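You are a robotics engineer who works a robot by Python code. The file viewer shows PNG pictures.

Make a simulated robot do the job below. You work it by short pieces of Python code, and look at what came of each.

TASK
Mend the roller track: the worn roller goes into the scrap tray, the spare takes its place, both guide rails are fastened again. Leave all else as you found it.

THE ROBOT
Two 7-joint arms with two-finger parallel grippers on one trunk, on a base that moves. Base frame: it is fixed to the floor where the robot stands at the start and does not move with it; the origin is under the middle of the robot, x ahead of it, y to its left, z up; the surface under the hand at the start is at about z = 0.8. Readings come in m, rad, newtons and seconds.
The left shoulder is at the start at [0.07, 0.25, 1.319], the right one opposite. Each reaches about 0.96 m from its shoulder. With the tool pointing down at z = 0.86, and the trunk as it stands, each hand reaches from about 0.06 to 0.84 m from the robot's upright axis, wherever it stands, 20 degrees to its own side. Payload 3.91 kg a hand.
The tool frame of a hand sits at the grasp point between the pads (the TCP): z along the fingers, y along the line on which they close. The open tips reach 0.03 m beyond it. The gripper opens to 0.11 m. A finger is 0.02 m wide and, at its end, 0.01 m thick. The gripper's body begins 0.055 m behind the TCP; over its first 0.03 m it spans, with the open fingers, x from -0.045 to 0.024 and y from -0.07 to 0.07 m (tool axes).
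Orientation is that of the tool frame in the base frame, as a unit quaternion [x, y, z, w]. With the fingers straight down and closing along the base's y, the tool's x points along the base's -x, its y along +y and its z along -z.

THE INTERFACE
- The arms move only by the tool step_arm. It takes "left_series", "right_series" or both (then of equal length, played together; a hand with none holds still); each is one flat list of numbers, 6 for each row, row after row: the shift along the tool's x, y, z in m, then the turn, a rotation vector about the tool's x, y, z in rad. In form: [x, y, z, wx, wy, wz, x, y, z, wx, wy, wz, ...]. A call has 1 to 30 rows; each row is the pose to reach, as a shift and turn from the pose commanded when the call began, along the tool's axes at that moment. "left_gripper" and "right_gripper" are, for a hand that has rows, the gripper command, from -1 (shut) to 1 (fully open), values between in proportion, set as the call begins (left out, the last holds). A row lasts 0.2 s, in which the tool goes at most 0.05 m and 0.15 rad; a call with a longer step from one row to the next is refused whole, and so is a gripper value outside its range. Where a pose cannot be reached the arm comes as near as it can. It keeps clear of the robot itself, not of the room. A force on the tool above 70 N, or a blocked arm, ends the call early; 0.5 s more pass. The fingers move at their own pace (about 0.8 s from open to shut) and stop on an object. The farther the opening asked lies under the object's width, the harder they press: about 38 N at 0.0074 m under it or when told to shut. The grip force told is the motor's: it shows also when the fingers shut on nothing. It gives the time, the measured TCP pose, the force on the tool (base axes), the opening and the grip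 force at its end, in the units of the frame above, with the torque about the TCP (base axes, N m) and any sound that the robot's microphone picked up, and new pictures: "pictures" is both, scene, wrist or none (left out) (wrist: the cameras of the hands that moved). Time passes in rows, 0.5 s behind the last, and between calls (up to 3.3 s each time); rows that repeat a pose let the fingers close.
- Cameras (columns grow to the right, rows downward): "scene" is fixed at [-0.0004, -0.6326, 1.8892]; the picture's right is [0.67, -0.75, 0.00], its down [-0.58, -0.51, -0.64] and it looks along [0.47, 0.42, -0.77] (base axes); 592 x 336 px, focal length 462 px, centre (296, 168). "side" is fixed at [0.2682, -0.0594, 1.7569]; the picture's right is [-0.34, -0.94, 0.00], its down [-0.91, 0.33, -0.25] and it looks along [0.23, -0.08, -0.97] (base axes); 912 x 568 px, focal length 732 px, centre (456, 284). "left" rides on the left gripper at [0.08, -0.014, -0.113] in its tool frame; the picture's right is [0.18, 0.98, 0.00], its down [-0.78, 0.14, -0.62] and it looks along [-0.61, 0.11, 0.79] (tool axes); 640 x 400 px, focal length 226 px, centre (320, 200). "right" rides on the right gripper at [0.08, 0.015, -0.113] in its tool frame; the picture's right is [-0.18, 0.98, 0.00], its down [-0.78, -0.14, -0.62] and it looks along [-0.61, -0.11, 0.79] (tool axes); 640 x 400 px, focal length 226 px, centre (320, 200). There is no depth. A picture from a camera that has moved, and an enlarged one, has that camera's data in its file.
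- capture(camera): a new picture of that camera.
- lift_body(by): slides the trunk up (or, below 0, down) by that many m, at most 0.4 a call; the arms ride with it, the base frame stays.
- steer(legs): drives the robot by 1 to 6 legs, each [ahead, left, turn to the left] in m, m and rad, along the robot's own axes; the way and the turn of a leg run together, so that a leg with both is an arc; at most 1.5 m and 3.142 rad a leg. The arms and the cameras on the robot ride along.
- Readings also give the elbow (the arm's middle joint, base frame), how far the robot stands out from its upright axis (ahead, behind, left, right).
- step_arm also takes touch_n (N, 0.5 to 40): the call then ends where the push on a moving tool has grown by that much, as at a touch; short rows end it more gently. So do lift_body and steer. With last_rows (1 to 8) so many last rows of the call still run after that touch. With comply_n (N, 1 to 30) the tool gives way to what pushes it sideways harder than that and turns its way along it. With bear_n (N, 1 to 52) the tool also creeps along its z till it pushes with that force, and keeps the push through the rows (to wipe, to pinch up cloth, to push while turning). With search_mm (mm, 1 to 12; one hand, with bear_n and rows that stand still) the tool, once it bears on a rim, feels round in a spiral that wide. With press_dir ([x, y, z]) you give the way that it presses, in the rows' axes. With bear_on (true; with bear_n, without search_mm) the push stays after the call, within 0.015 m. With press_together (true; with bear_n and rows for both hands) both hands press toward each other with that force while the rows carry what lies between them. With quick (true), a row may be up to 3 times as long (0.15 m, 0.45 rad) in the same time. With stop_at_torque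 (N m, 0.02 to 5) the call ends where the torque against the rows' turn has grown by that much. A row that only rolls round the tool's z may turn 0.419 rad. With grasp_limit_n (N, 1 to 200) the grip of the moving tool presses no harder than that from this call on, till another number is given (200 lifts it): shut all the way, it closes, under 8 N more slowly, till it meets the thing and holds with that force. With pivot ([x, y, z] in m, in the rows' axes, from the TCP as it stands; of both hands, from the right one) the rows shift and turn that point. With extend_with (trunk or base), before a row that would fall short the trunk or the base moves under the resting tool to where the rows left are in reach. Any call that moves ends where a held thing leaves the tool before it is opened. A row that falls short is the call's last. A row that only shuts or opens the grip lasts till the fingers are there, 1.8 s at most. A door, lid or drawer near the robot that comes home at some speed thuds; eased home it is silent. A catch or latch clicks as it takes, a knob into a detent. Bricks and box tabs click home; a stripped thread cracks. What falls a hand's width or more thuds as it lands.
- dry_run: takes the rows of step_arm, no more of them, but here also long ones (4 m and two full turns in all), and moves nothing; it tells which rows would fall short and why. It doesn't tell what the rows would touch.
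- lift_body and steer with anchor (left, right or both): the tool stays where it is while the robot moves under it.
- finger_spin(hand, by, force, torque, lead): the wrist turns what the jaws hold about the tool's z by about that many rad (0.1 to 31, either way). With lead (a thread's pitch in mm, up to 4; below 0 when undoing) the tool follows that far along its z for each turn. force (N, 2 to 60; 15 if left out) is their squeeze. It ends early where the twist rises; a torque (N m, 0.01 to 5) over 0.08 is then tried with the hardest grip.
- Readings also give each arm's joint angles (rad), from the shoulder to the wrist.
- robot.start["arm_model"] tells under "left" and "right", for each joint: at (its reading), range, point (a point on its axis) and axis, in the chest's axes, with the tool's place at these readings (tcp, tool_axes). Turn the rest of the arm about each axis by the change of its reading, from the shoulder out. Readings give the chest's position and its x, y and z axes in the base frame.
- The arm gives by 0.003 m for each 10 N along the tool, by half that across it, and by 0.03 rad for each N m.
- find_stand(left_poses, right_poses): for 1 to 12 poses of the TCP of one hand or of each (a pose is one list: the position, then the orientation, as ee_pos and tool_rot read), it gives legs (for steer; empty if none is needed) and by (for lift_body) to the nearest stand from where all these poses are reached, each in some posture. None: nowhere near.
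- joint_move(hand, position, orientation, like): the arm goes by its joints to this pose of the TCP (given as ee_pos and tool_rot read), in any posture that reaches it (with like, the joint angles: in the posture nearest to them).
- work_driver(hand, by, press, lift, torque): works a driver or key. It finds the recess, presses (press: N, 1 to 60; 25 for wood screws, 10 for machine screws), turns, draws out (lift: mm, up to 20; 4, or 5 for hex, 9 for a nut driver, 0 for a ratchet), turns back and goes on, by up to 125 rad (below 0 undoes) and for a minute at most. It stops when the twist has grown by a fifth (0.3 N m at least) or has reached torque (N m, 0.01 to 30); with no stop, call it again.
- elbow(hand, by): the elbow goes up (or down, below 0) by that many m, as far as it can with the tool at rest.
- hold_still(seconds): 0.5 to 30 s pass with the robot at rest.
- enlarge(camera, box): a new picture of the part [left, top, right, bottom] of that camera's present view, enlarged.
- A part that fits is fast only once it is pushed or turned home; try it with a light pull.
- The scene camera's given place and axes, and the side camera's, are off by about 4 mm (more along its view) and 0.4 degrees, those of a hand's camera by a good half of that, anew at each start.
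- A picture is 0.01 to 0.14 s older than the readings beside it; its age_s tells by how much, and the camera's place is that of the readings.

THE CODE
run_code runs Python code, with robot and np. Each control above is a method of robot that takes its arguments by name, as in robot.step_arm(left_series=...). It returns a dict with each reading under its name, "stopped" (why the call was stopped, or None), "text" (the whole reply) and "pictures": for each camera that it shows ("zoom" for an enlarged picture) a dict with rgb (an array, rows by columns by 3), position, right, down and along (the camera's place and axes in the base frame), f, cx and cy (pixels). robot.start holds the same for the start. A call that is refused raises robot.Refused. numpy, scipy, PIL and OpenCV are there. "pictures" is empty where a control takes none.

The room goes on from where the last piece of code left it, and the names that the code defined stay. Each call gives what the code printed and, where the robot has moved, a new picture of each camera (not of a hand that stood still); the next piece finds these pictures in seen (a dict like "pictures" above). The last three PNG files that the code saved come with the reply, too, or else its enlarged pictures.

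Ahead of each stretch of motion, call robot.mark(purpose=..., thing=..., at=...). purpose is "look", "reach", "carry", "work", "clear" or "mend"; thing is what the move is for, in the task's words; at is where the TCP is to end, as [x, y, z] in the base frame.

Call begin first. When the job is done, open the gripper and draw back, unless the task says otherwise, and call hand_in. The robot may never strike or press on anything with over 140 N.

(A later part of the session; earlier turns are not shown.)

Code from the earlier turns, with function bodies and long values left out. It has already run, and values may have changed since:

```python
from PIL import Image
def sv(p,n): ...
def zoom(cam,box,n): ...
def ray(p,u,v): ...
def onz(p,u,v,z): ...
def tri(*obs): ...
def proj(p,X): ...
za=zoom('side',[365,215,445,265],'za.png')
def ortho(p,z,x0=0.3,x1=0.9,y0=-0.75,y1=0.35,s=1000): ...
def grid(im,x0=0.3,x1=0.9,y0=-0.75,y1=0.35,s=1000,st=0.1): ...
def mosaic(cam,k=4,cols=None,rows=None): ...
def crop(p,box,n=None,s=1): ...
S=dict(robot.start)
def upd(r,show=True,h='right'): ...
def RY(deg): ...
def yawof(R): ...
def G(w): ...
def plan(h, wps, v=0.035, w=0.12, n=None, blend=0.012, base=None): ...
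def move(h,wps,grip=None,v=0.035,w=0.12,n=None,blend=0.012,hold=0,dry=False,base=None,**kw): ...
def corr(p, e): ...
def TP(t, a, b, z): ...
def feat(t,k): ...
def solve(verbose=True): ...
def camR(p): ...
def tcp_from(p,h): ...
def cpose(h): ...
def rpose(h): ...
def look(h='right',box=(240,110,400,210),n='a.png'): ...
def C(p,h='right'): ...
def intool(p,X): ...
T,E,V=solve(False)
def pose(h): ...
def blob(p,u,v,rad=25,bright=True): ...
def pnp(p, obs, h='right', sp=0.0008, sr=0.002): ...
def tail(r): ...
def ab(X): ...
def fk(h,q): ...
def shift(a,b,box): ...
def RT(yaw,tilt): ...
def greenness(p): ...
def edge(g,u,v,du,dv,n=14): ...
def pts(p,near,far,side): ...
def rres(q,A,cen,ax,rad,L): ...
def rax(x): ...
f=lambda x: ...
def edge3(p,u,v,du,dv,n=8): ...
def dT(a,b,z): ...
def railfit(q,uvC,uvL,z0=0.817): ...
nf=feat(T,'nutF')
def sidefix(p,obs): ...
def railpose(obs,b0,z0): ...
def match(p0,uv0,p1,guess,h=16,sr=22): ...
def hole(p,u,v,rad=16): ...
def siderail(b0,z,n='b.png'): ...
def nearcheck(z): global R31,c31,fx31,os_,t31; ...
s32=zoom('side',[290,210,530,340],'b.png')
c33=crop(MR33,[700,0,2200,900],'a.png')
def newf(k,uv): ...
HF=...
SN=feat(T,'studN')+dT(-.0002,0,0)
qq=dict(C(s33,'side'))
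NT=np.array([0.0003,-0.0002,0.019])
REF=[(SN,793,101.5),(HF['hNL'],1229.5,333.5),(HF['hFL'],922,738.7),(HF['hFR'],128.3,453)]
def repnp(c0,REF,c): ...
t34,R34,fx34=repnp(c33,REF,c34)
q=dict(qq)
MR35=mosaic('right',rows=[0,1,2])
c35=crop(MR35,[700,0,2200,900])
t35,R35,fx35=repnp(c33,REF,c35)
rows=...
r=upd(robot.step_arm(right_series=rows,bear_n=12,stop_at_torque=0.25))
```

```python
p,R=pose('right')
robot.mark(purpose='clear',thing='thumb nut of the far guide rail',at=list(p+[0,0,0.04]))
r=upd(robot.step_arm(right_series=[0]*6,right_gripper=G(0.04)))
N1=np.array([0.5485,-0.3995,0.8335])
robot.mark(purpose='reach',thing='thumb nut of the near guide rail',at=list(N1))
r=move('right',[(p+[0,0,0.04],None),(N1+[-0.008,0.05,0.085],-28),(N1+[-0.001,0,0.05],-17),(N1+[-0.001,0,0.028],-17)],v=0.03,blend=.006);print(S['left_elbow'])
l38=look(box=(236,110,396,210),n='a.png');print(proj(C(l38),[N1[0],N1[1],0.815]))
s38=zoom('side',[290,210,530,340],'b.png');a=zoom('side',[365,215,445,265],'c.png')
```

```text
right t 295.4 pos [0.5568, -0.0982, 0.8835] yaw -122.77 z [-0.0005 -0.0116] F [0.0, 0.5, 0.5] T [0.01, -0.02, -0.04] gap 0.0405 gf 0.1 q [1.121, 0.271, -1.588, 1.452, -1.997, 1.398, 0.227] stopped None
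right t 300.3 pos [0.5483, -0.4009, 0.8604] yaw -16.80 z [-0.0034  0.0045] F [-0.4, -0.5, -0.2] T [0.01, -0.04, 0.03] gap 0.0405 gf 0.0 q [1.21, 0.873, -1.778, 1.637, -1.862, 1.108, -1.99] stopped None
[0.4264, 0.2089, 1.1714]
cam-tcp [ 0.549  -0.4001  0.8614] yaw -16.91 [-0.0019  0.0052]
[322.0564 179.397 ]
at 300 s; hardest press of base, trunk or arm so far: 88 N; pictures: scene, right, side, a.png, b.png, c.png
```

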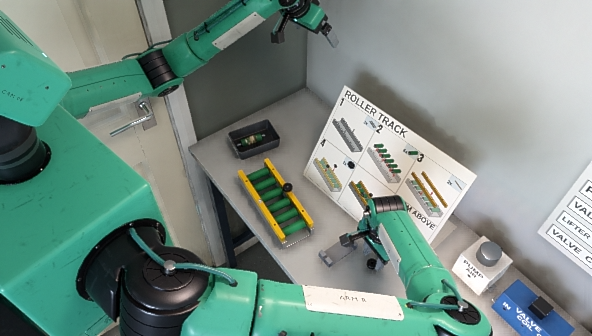

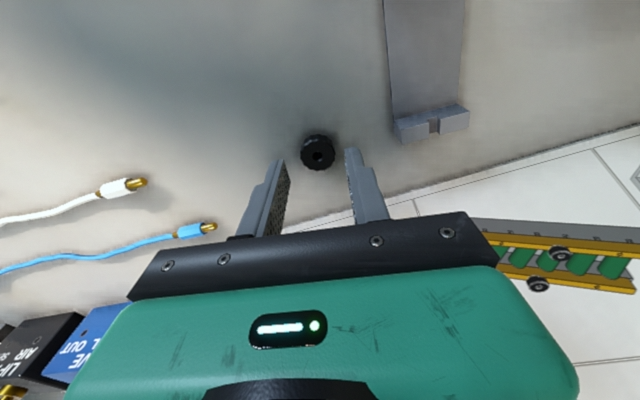

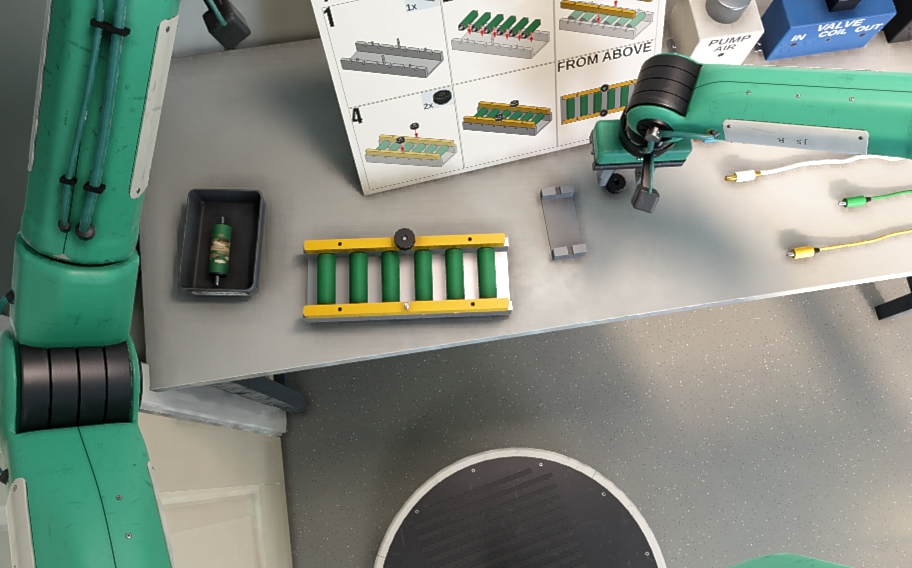

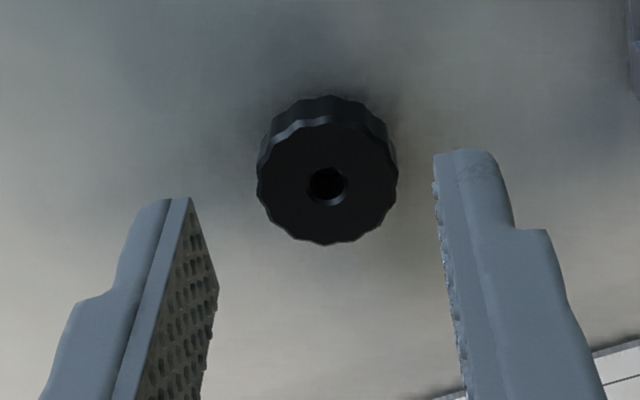

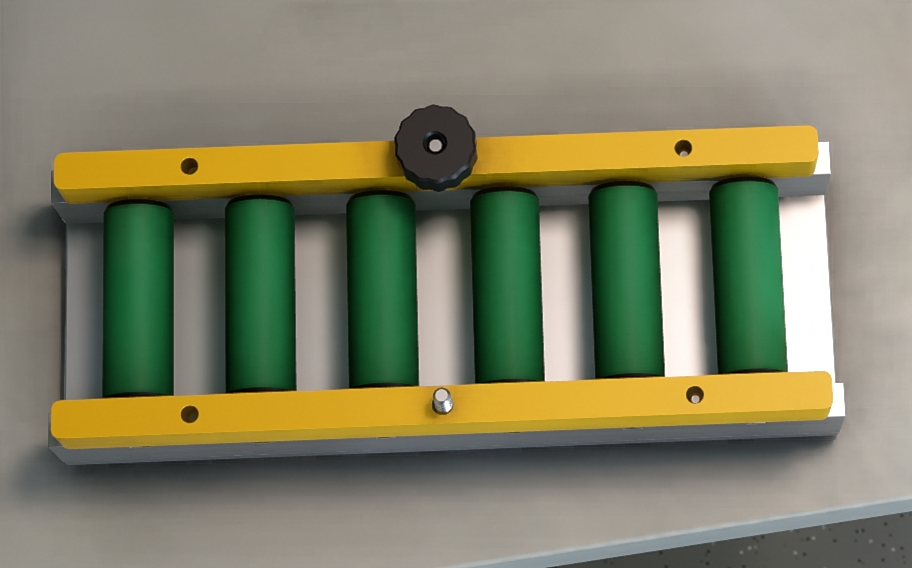

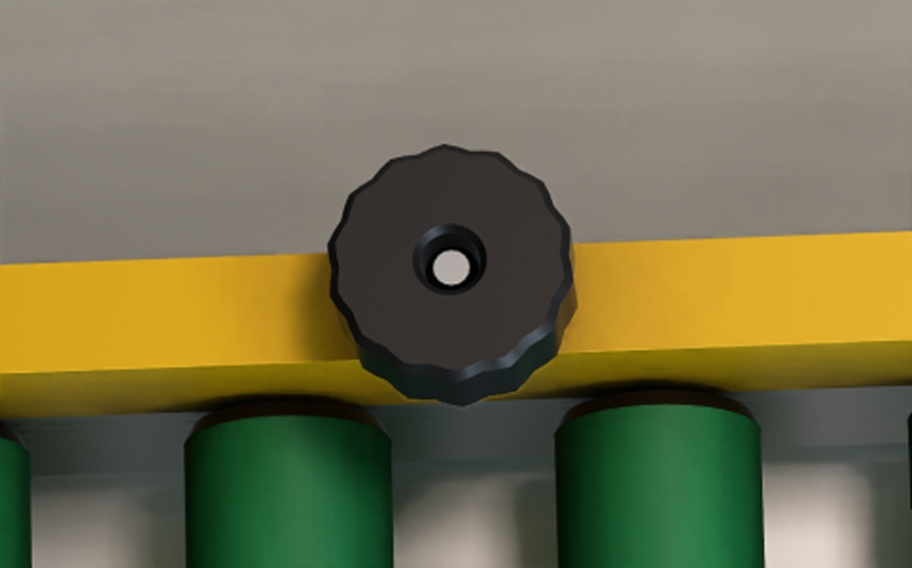

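```python
q=C(s38,'side')
def upd_pt(X,uv0,uv1): return X+onz(q,*uv1,X[2])-onz(q,*uv0,X[2])
HF2={k:upd_pt(HF[k],hole(s32,*u0),hole(s38,*u1)) for k,u0,u1 in(('hFL',(186.5,168.5),(189,166)),('hFR',(681.3,146.3),(683,148)),('hNL',(189.3,419),(190,414)),('hNR',(694.5,396),(695,395)))}
m=match(s32,(441.5,398),s38,(442,395),h=14,sr=6);print(m);SN2=upd_pt(SN,(441.5,398),m[:2])
SF2=feat(T,'studF')+onz(C(za,'side'),451,267,.8643)-onz(C(za,'side'),441,279,.8643)
print(ab(SN2),ab(SF2),[ab(v) for v in HF2.values()])
a=onz(C(l38),326.5,185.5,0.8140);print(a)
r=move('right',[([a[0]+.0003,a[1],0.85],-17),([a[0]+.0003,a[1],0.8335],-17)],v=0.008,blend=.003,base=(l38['tcp'],l38['R']),touch_n=4)
r=upd(robot.step_arm(right_series=[0]*6,right_gripper=-1,grasp_limit_n=25))
robot.mark(purpose='carry',thing='thumb nut of the near guide rail',at=[SN2[0],SN2[1],0.889])
p,R=pose('right');tg=np.array([SN2[0],SN2[1],0.904])
r=move('right',[(p+[0,0,0.04],None),(p+[-0.005,0.03,0.085],-13),(tg+[.002,-.005,0.016],15),(tg,15)],v=0.028,blend=.006);print(S['left_elbow'])
MR39=mosaic('right',rows=[0,1,2]);c39=crop(MR39,[500,300,1900,1000],'a.png')
for k,X in list(HF2.items())+[('SF',SF2)]: print(k,proj(C(c39),X))
l39=look(box=(276,145,356,195),n='b.png')
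s39=zoom('side',[365,280,445,330],'c.png');sc39=zoom('scene',[235,183,280,213],'d.png')
sv(c39,'a.png');sv(l39,'b.png')
im=Image.new('RGB',(1504,568));im.paste(Image.fromarray(s39['rgb']),(0,0));im.paste(Image.fromarray(sc39['rgb']),(912,0));im.save('e.png')
```

```text
(np.float64(441.8888888888889), np.float64(395.22222222222223), 0.9759117364883423)
[-0.0004 -0.0422  0.8643] [-0.0012  0.0445  0.8643] [array([0.0832, 0.045 , 0.8522]), array([-0.0848,  0.0433,  0.8522]), array([ 0.0842, -0.0416,  0.8522]), array([-0.0841, -0.0429,  0.8522])]
[ 0.5505 -0.3996  0.814 ]
right t 302.2 pos [0.5494, -0.4006, 0.8329] yaw -16.79 z [ 0.0059 -0.0009] F [-0.3, -0.4, 0.4] T [0.0, 0.01, 0.01] gap 0.0405 gf 0.0 q [1.169, 0.843, -1.787, 1.583, -1.888, 1.066, -1.991] stopped None
right t 303.3 pos [0.5507, -0.4001, 0.8331] yaw -16.80 z [ 0.0056 -0.0029] F [-0.8, 0.4, -0.6] T [0.0, 0.01, 0.0] gap 0.026 gf 22.5 q [1.168, 0.84, -1.787, 1.58, -1.888, 1.066, -1.993] stopped None
right t 307.8 pos [0.475, -0.0726, 0.9028] yaw 14.70 z [-0.0042  0.0015] F [0.3, -0.8, 0.2] T [-0.04, 0.0, -0.02] gap 0.026 gf 21.9 q [1.246, 0.264, -1.789, 1.695, -1.932, 1.323, -1.888] stopped None
[0.4264, 0.2089, 1.1714]
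hFL [943.3678 682.5833]
hFR [296.3552 499.3039]
hNL [1133.9529  438.8298]
hNR [329.5347 140.0033]
SF [639.4387 634.3127]
cam-tcp [ 0.4745 -0.0728  0.9036] yaw 14.78 [-0.0039 -0.0008]
at 308 s; hardest press of base, trunk or arm so far: 88 N; pictures: scene, right, side, a.png, b.png, e.png
```

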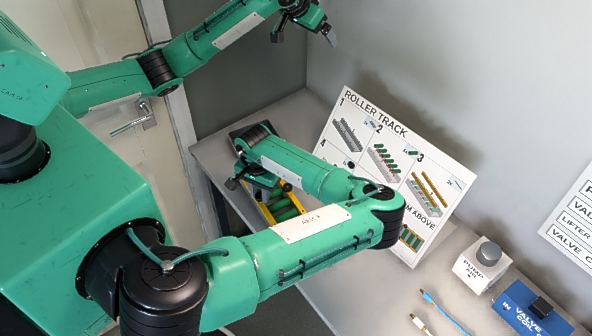

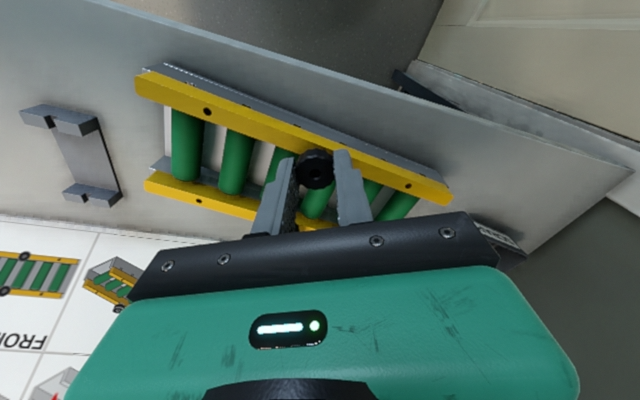

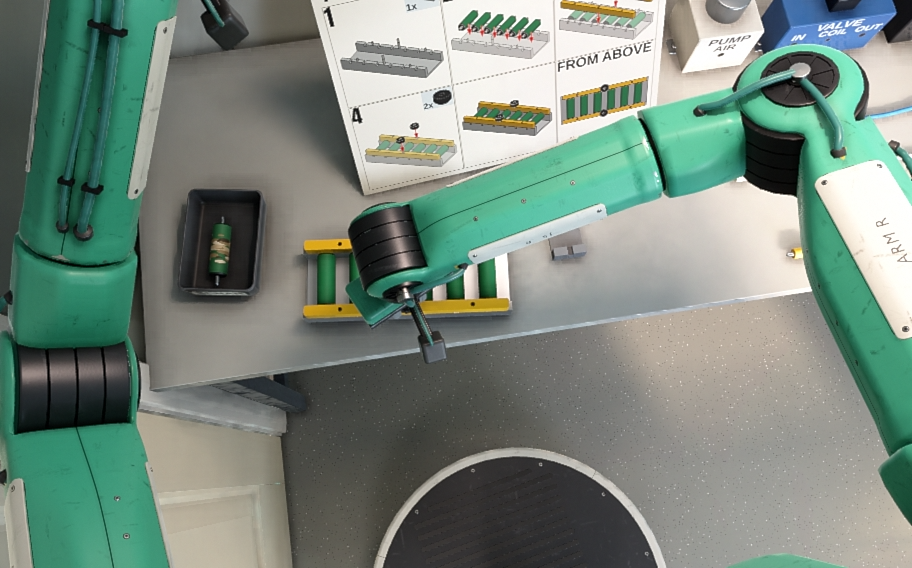

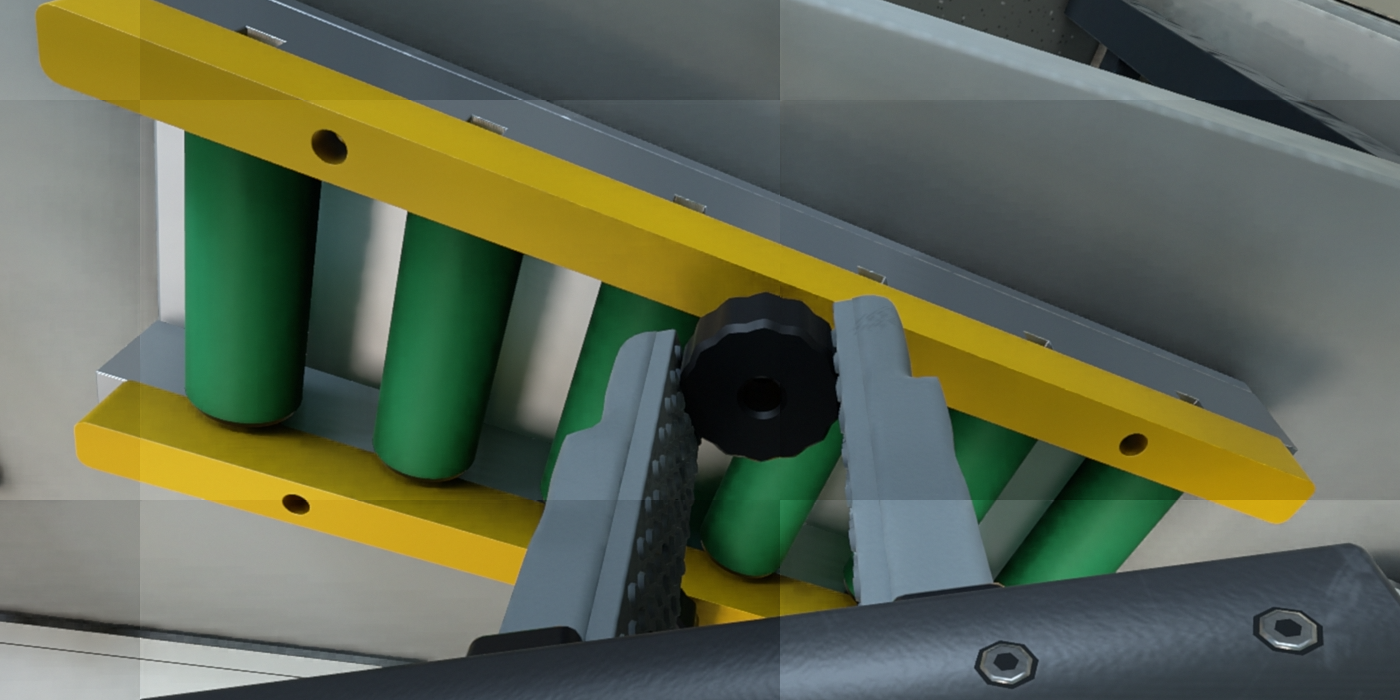

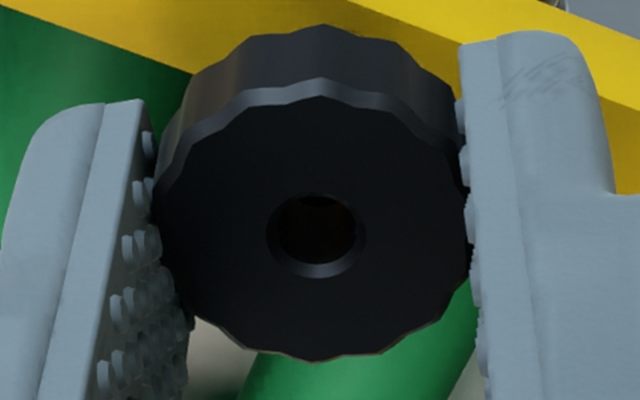

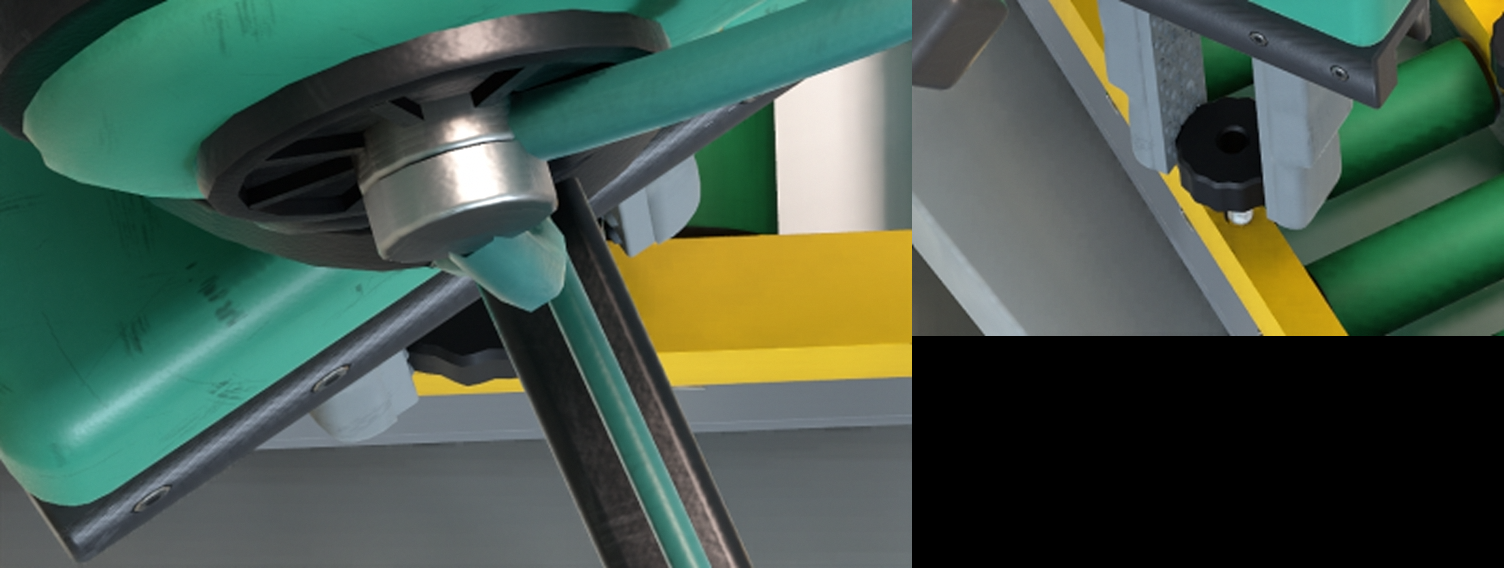

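```python
REF2=[(HF2['hNL'],1133.5,444.3),(HF2['hNR'],329.3,146.7),(HF2['hFR'],296,504.3)]
t39,R39,fx39=pnp(c39,[(c39,)+o for o in REF2],sp=0.002,sr=0.003)
NT2=np.array([0.0001,-0.0004,0.0187]);X=t39+R39.apply(NT2);d=SN2-X;print(ab(X),ab(SN2),d)
r=move('right',[(t39+[d[0]*.8,d[1]*.8,0.8803-X[2]],R39)],v=0.002,base=(t39,R39),touch_n=4)
def nutcheck():
    global t40,R40,X,d
    M=mosaic('right',rows=[0,1,2],cols=[0,1,2]);c=crop(M,[500,300,1900,1000],'a.png')
    t40,R40,_=repnp(c39,REF2,c);X=t40+R40.apply(NT2);d=SN2-X;print(ab(X),ab(SN2),d)
    zoom('scene',[235,183,280,213],'d.png')
nutcheck()
```

```text
pnp [ 0.4735 -0.0728  0.903 ] yaw 14.79 [-0.0041 -0.0008] e [-0.0009  0.     -0.0007 -0.      0.0002  0.0002] res [-0.  -0.  -0.  -0.   0.1  0. ]
[-0.002  -0.0413  0.8843] [-0.0004 -0.0422  0.8643] [-0.0003  0.0018 -0.02  ]
right t 309.0 pos [0.4743, -0.0701, 0.8988] yaw 14.70 z [-0.0022  0.0017] F [-0.1, 0.6, -0.4] T [-0.04, -0.02, 0.0] gap 0.026 gf 22.2 q [1.241, 0.257, -1.791, 1.686, -1.937, 1.319, -1.887] stopped None
pnp [ 0.4731 -0.0707  0.9001] yaw 14.79 [-0.0036 -0.0012] e [-0.0005 -0.0012  0.0004 -0.0001  0.0003  0.0007] res [-0.   0.  -0.2 -0.   0.2  0. ]
[-0.0001 -0.0424  0.8814] [-0.0004 -0.0422  0.8643] [ 0.0001 -0.0003 -0.0172]
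at 309 s; hardest press of base, trunk or arm so far: 88 N; pictures: scene, right, side, a.png, d.png
```

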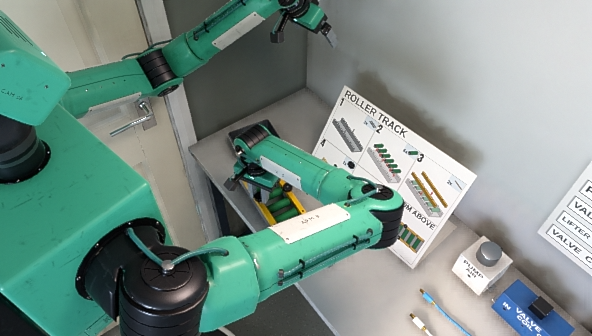

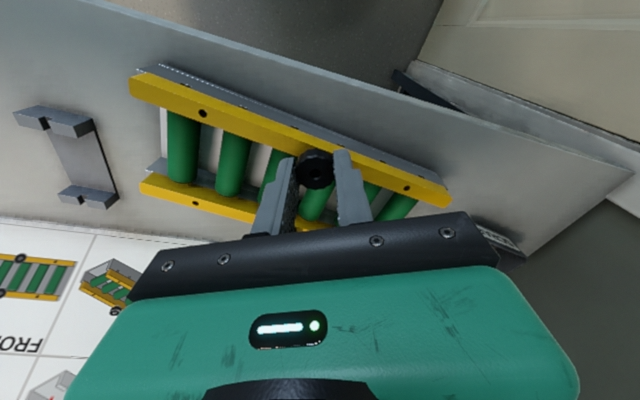

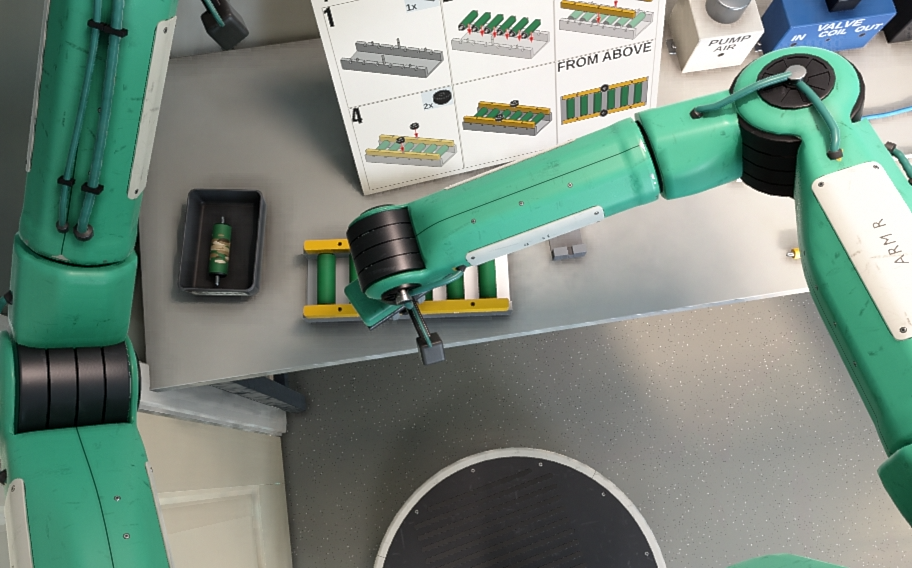

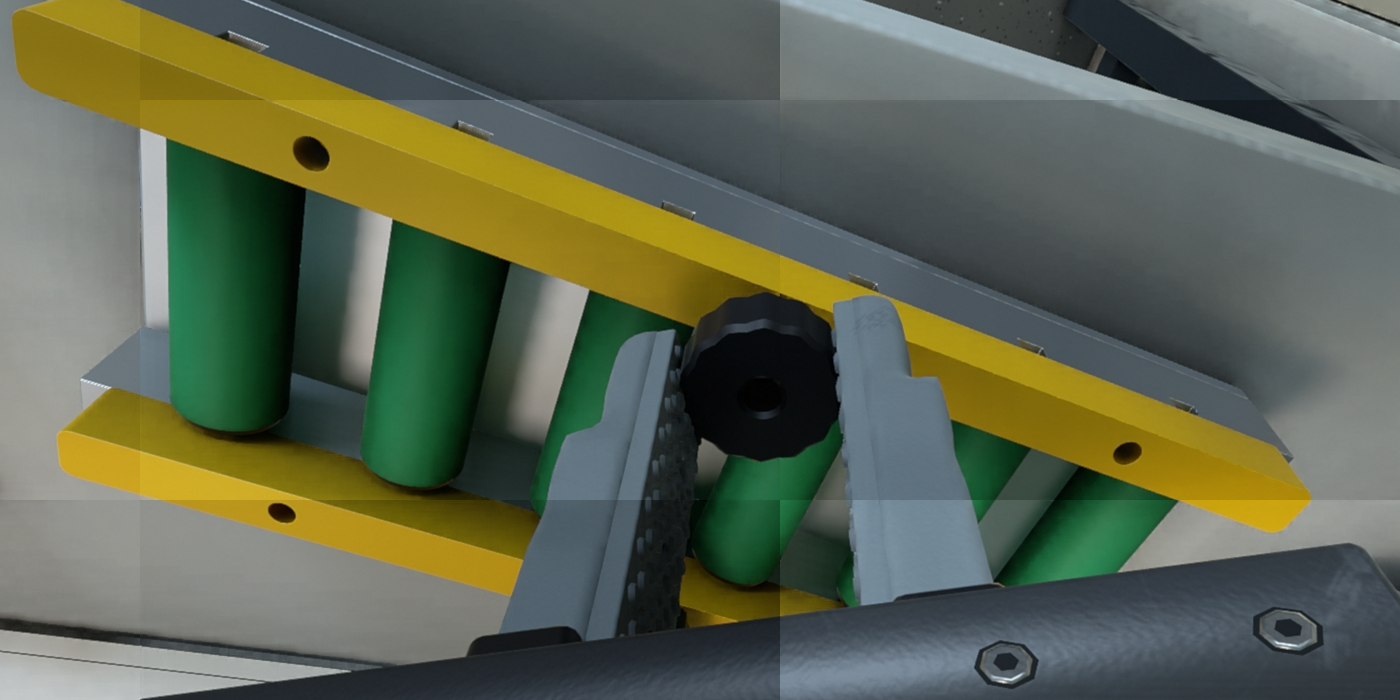

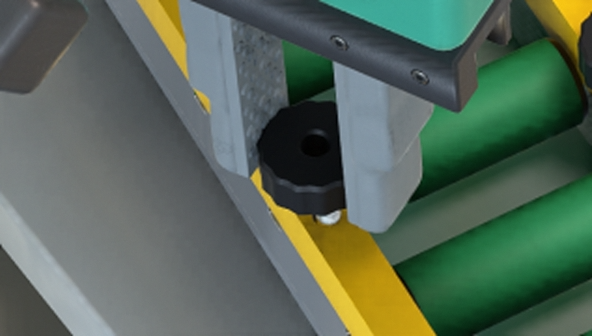

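```python
r=move('right',[(t40+[0,-.0001,-.015],R40)],v=0.0015,base=(t40,R40),touch_n=6)
nutcheck()
```

```text
right t 311.0 pos [0.4743, -0.0697, 0.8962] yaw 14.70 z [-0.002  -0.0003] F [0.2, -0.3, 1.8] T [0.01, -0.03, 0.02] gap 0.026 gf 22.8 q [1.236, 0.253, -1.794, 1.677, -1.941, 1.314, -1.888] stopped stopped in row 7 (right hand): the force on the tool changed by as much as was asked; the commanded pose now lies on the row's line, as far along as the tool got
pnp [ 0.4739 -0.0699  0.8959] yaw 14.78 [-0.0044 -0.0029] e [-0.0006 -0.0002  0.     -0.0002  0.0008  0.0022] res [ 0.1 -0.1 -0.3  0.1  0.3 -0. ]
[ 0.0009 -0.0418  0.8772] [-0.0004 -0.0422  0.8643] [-0.0007 -0.0011 -0.0129]
at 311 s; hardest press of base, trunk or arm so far: 88 N; pictures: scene, right, side, a.png, d.png
```

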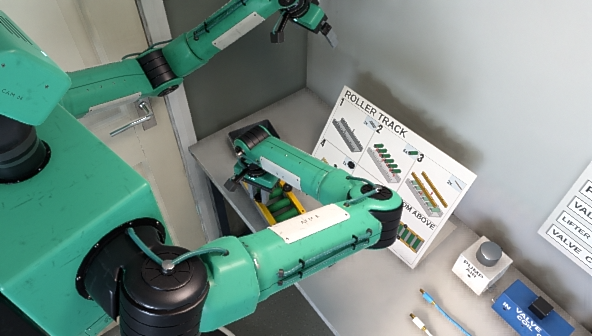

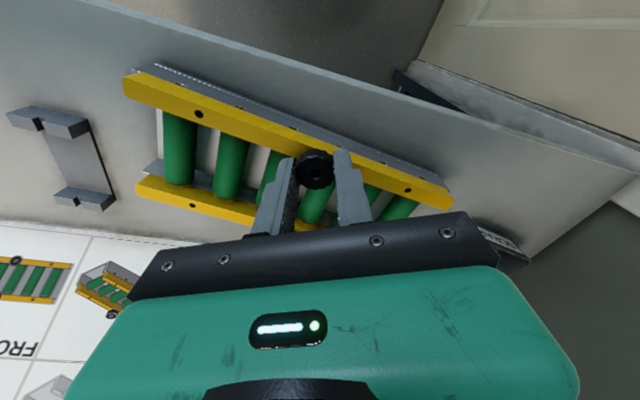

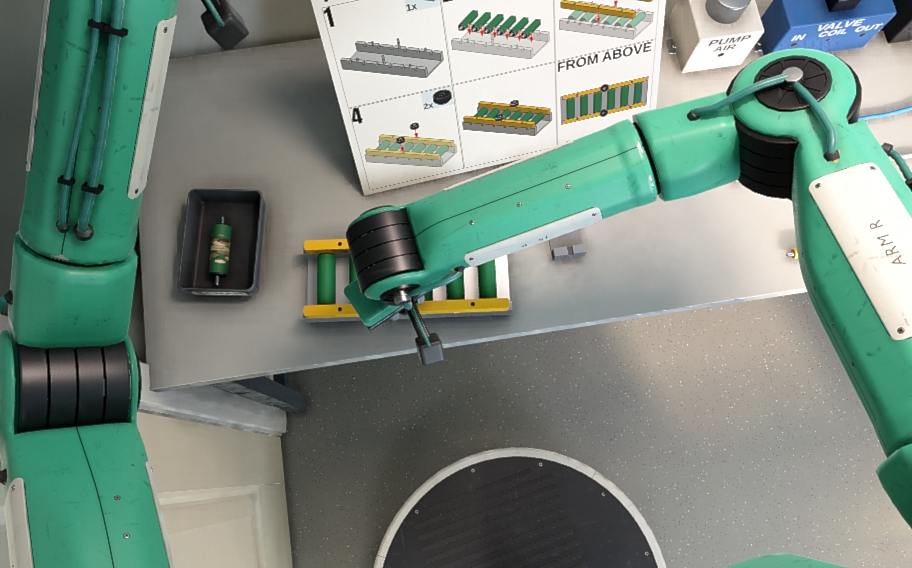

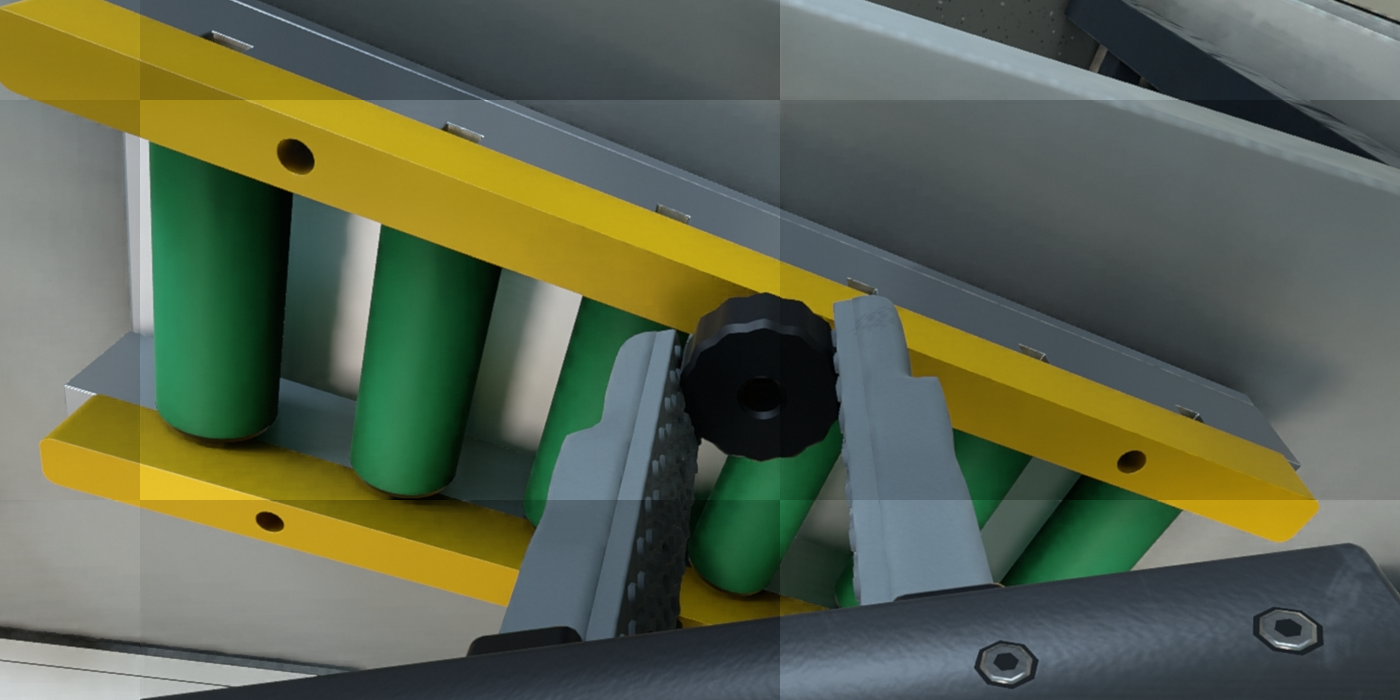

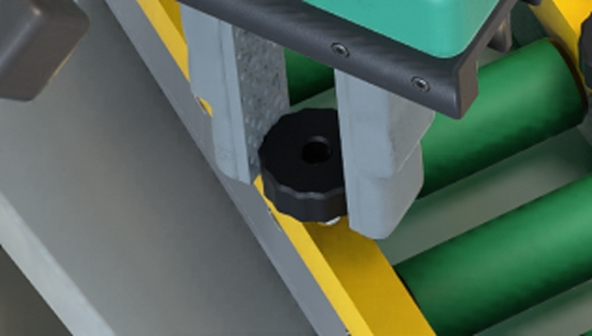

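```python
r=move('right',[(t40+dT(-.0011,-.0005,0.0003),R40),(t40+dT(-.0011,-.0005,-.0105),R40)],v=0.0015,blend=.0003,base=(t40,R40),touch_n=6)
nutcheck()
```

```text
right t 312.7 pos [0.4735, -0.0723, 0.8951] yaw 14.70 z [-0.002  -0.0003] F [0.2, 0.0, 0.3] T [-0.02, -0.01, -0.02] gap 0.026 gf 22.5 q [1.236, 0.255, -1.796, 1.679, -1.943, 1.312, -1.888] stopped stopped in row 6 (right hand): the force on the tool changed by as much as was asked; the commanded pose now lies on the row's line, as far along as the tool got
pnp [ 0.4733 -0.0709  0.8956] yaw 14.84 [-0.0021 -0.0013] e [-0.0003  0.0005 -0.0002  0.0013  0.0006 -0.0008] res [ 0.1  0.2 -0.1  0.1  0.1 -0.3]
[-0.0003 -0.0421  0.8769] [-0.0004 -0.0422  0.8643] [-0.0001 -0.     -0.0126]
at 313 s; hardest press of base, trunk or arm so far: 88 N; pictures: scene, side, a.png, d.png
```

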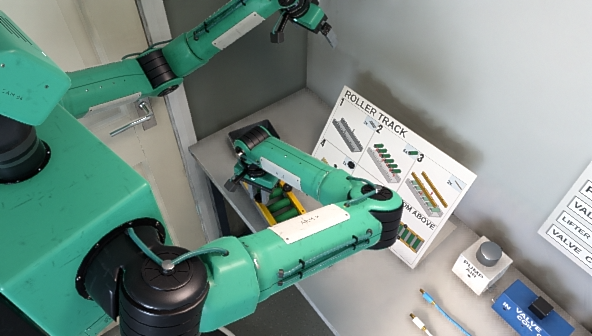

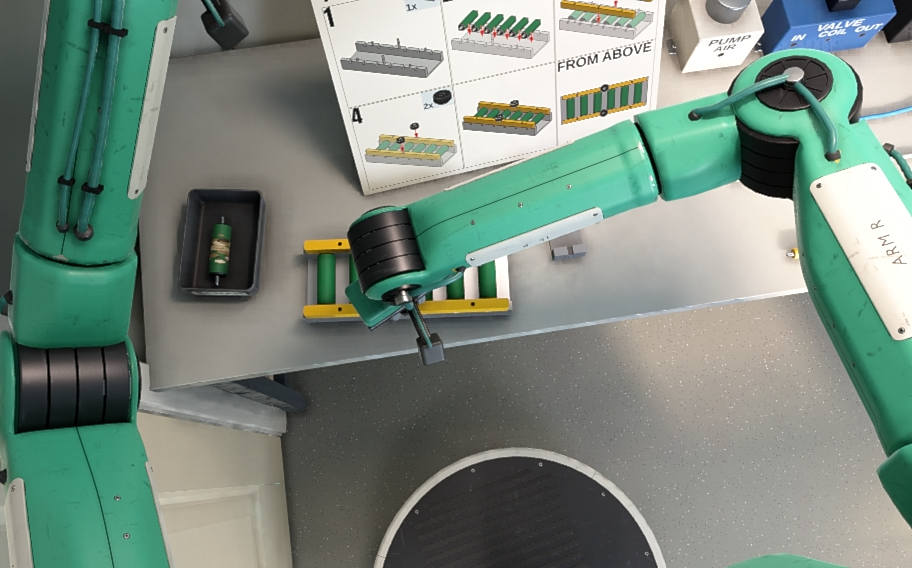

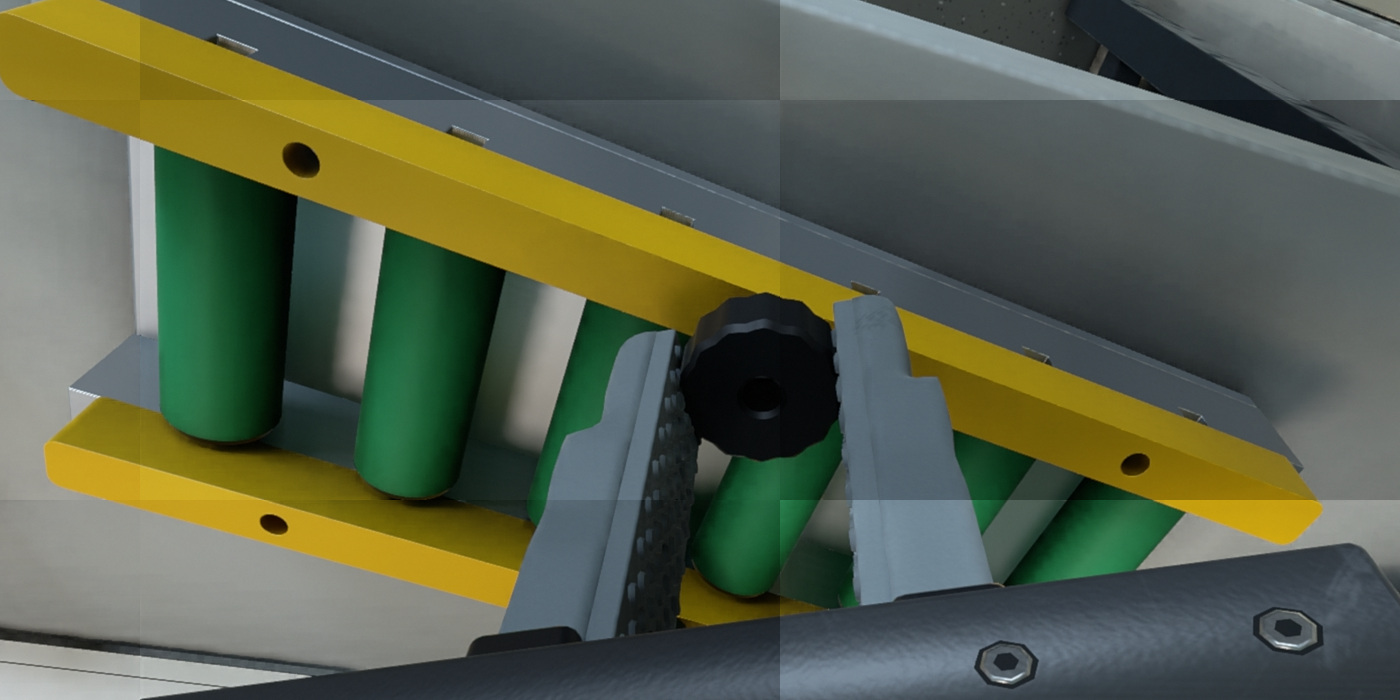

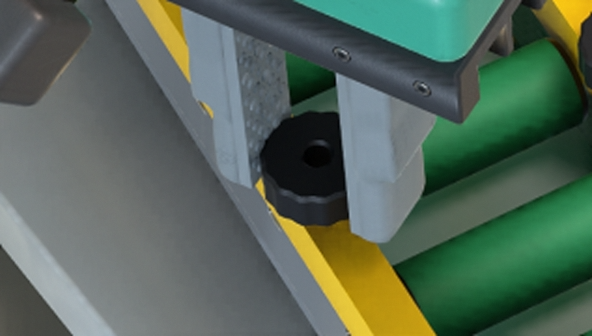

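```python
r=move('right',[(t40+dT(-.0001,.0006,0.0003),R40),(t40+dT(-.0002,.0005,-.0102),R40)],v=0.0015,blend=.0003,base=(t40,R40),touch_n=7)
nutcheck()
```

```text
right t 315.4 pos [0.4741, -0.0721, 0.8868] yaw 14.70 z [-0.002  -0.0003] F [1.6, -0.4, -0.3] T [-0.03, 0.0, 0.0] gap 0.026 gf 22.1 q [1.225, 0.253, -1.803, 1.665, -1.951, 1.302, -1.894] stopped stopped in row 10 (right hand): the force on the tool changed by as much as was asked; the commanded pose now lies on the row's line, as far along as the tool got
pnp [ 0.4746 -0.0714  0.8875] yaw 14.74 [-0.0031 -0.0021] e [-0.0003 -0.0001 -0.0003  0.0002  0.0001 -0.0005] res [ 0.   0.   0.   0.  -0.1 -0.1]
[-0.0004 -0.0407  0.8688] [-0.0004 -0.0422  0.8643] [-0.0014  0.0005 -0.0046]
at 315 s; hardest press of base, trunk or arm so far: 88 N; pictures: scene, right, side, a.png, d.png
```

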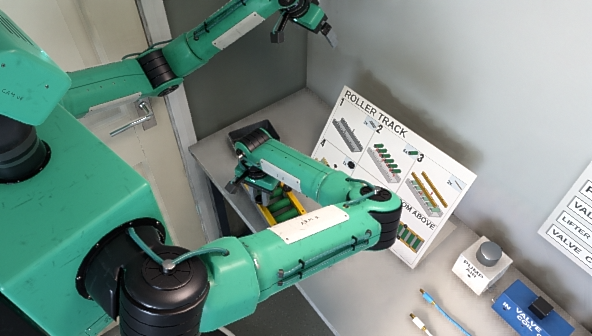

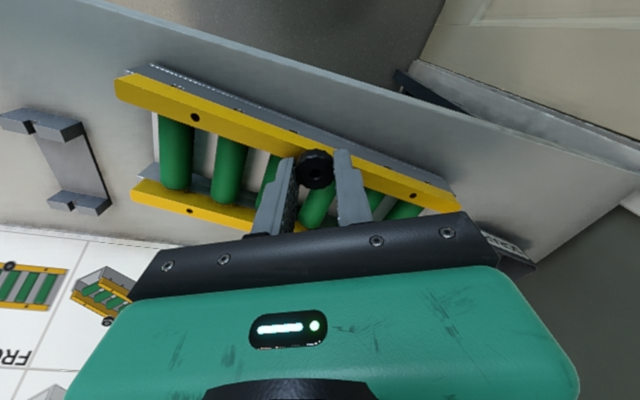

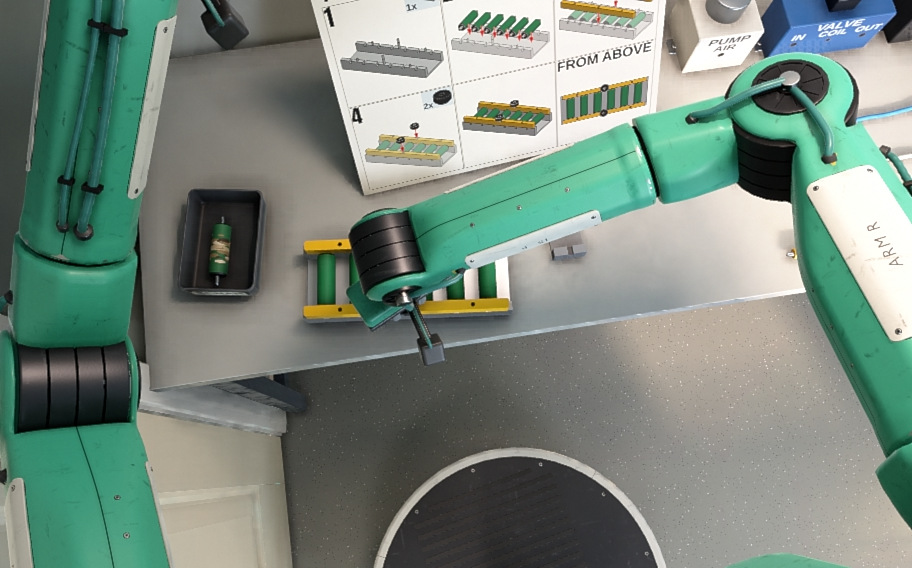

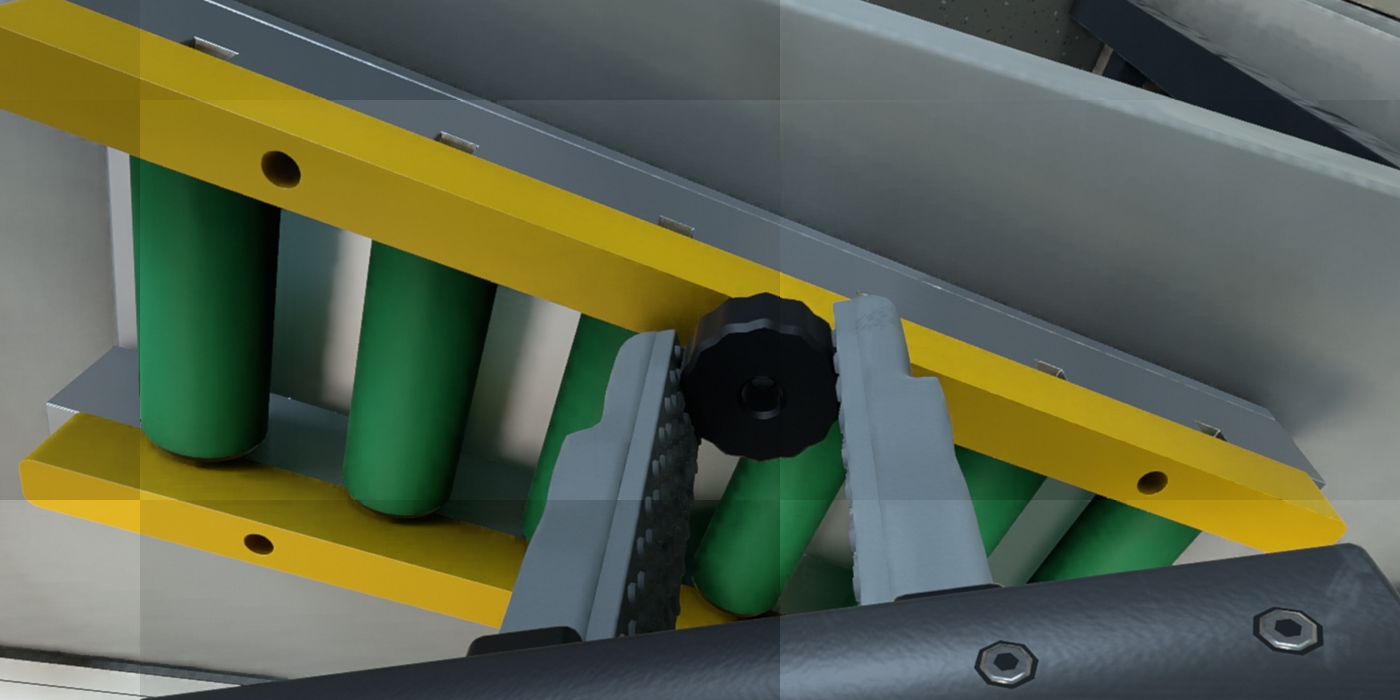

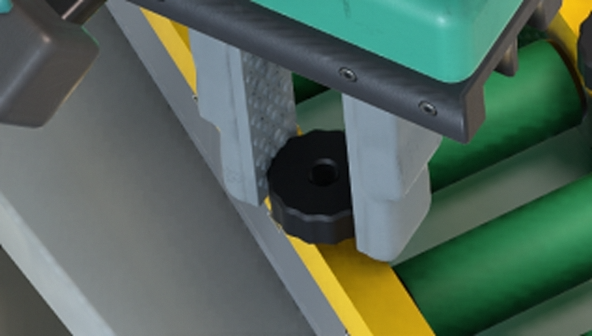

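```python
robot.mark(purpose='work',thing='thumb nut of the near guide rail',at=[SN2[0],SN2[1],0.8845])
r=upd(robot.finger_spin(hand='right',by=24,force=20,lead=1.0,torque=0.08));tail(r);print(S['left_elbow'],S['right_elbow'])
l41=look(box=(236,120,396,220),n='a.png');s41=zoom('side',[290,210,530,340],'b.png');a=zoom('scene',[235,183,280,213],'c.png')
```

```text
right t 358.0 pos [0.4716, -0.071, 0.8846] yaw -102.92 z [-0.0163 -0.0053] F [0.5, -0.1, -0.5] T [0.01, 0.02, 0.0] gap 0.0407 gf 0.0 q [1.098, 0.271, -1.648, 1.658, -2.039, 1.426, 0.096] stopped the twist at the wrist rose to the torque asked for
hardest press of base, trunk or arm so far: 88 N
stops so far: 3
fingers rolled: 18.762
strokes: 8
stopped: the twist at the wrist rose to the torque asked for
[0.4264, 0.2089, 1.1714] [0.4075, -0.4327, 1.1427]
cam-tcp [ 0.4717 -0.0715  0.8864] yaw -102.86 [-0.0171 -0.0035]
at 358 s; hardest press of base, trunk or arm so far: 88 N; pictures: scene, right, side, a.png, b.png, c.png
```

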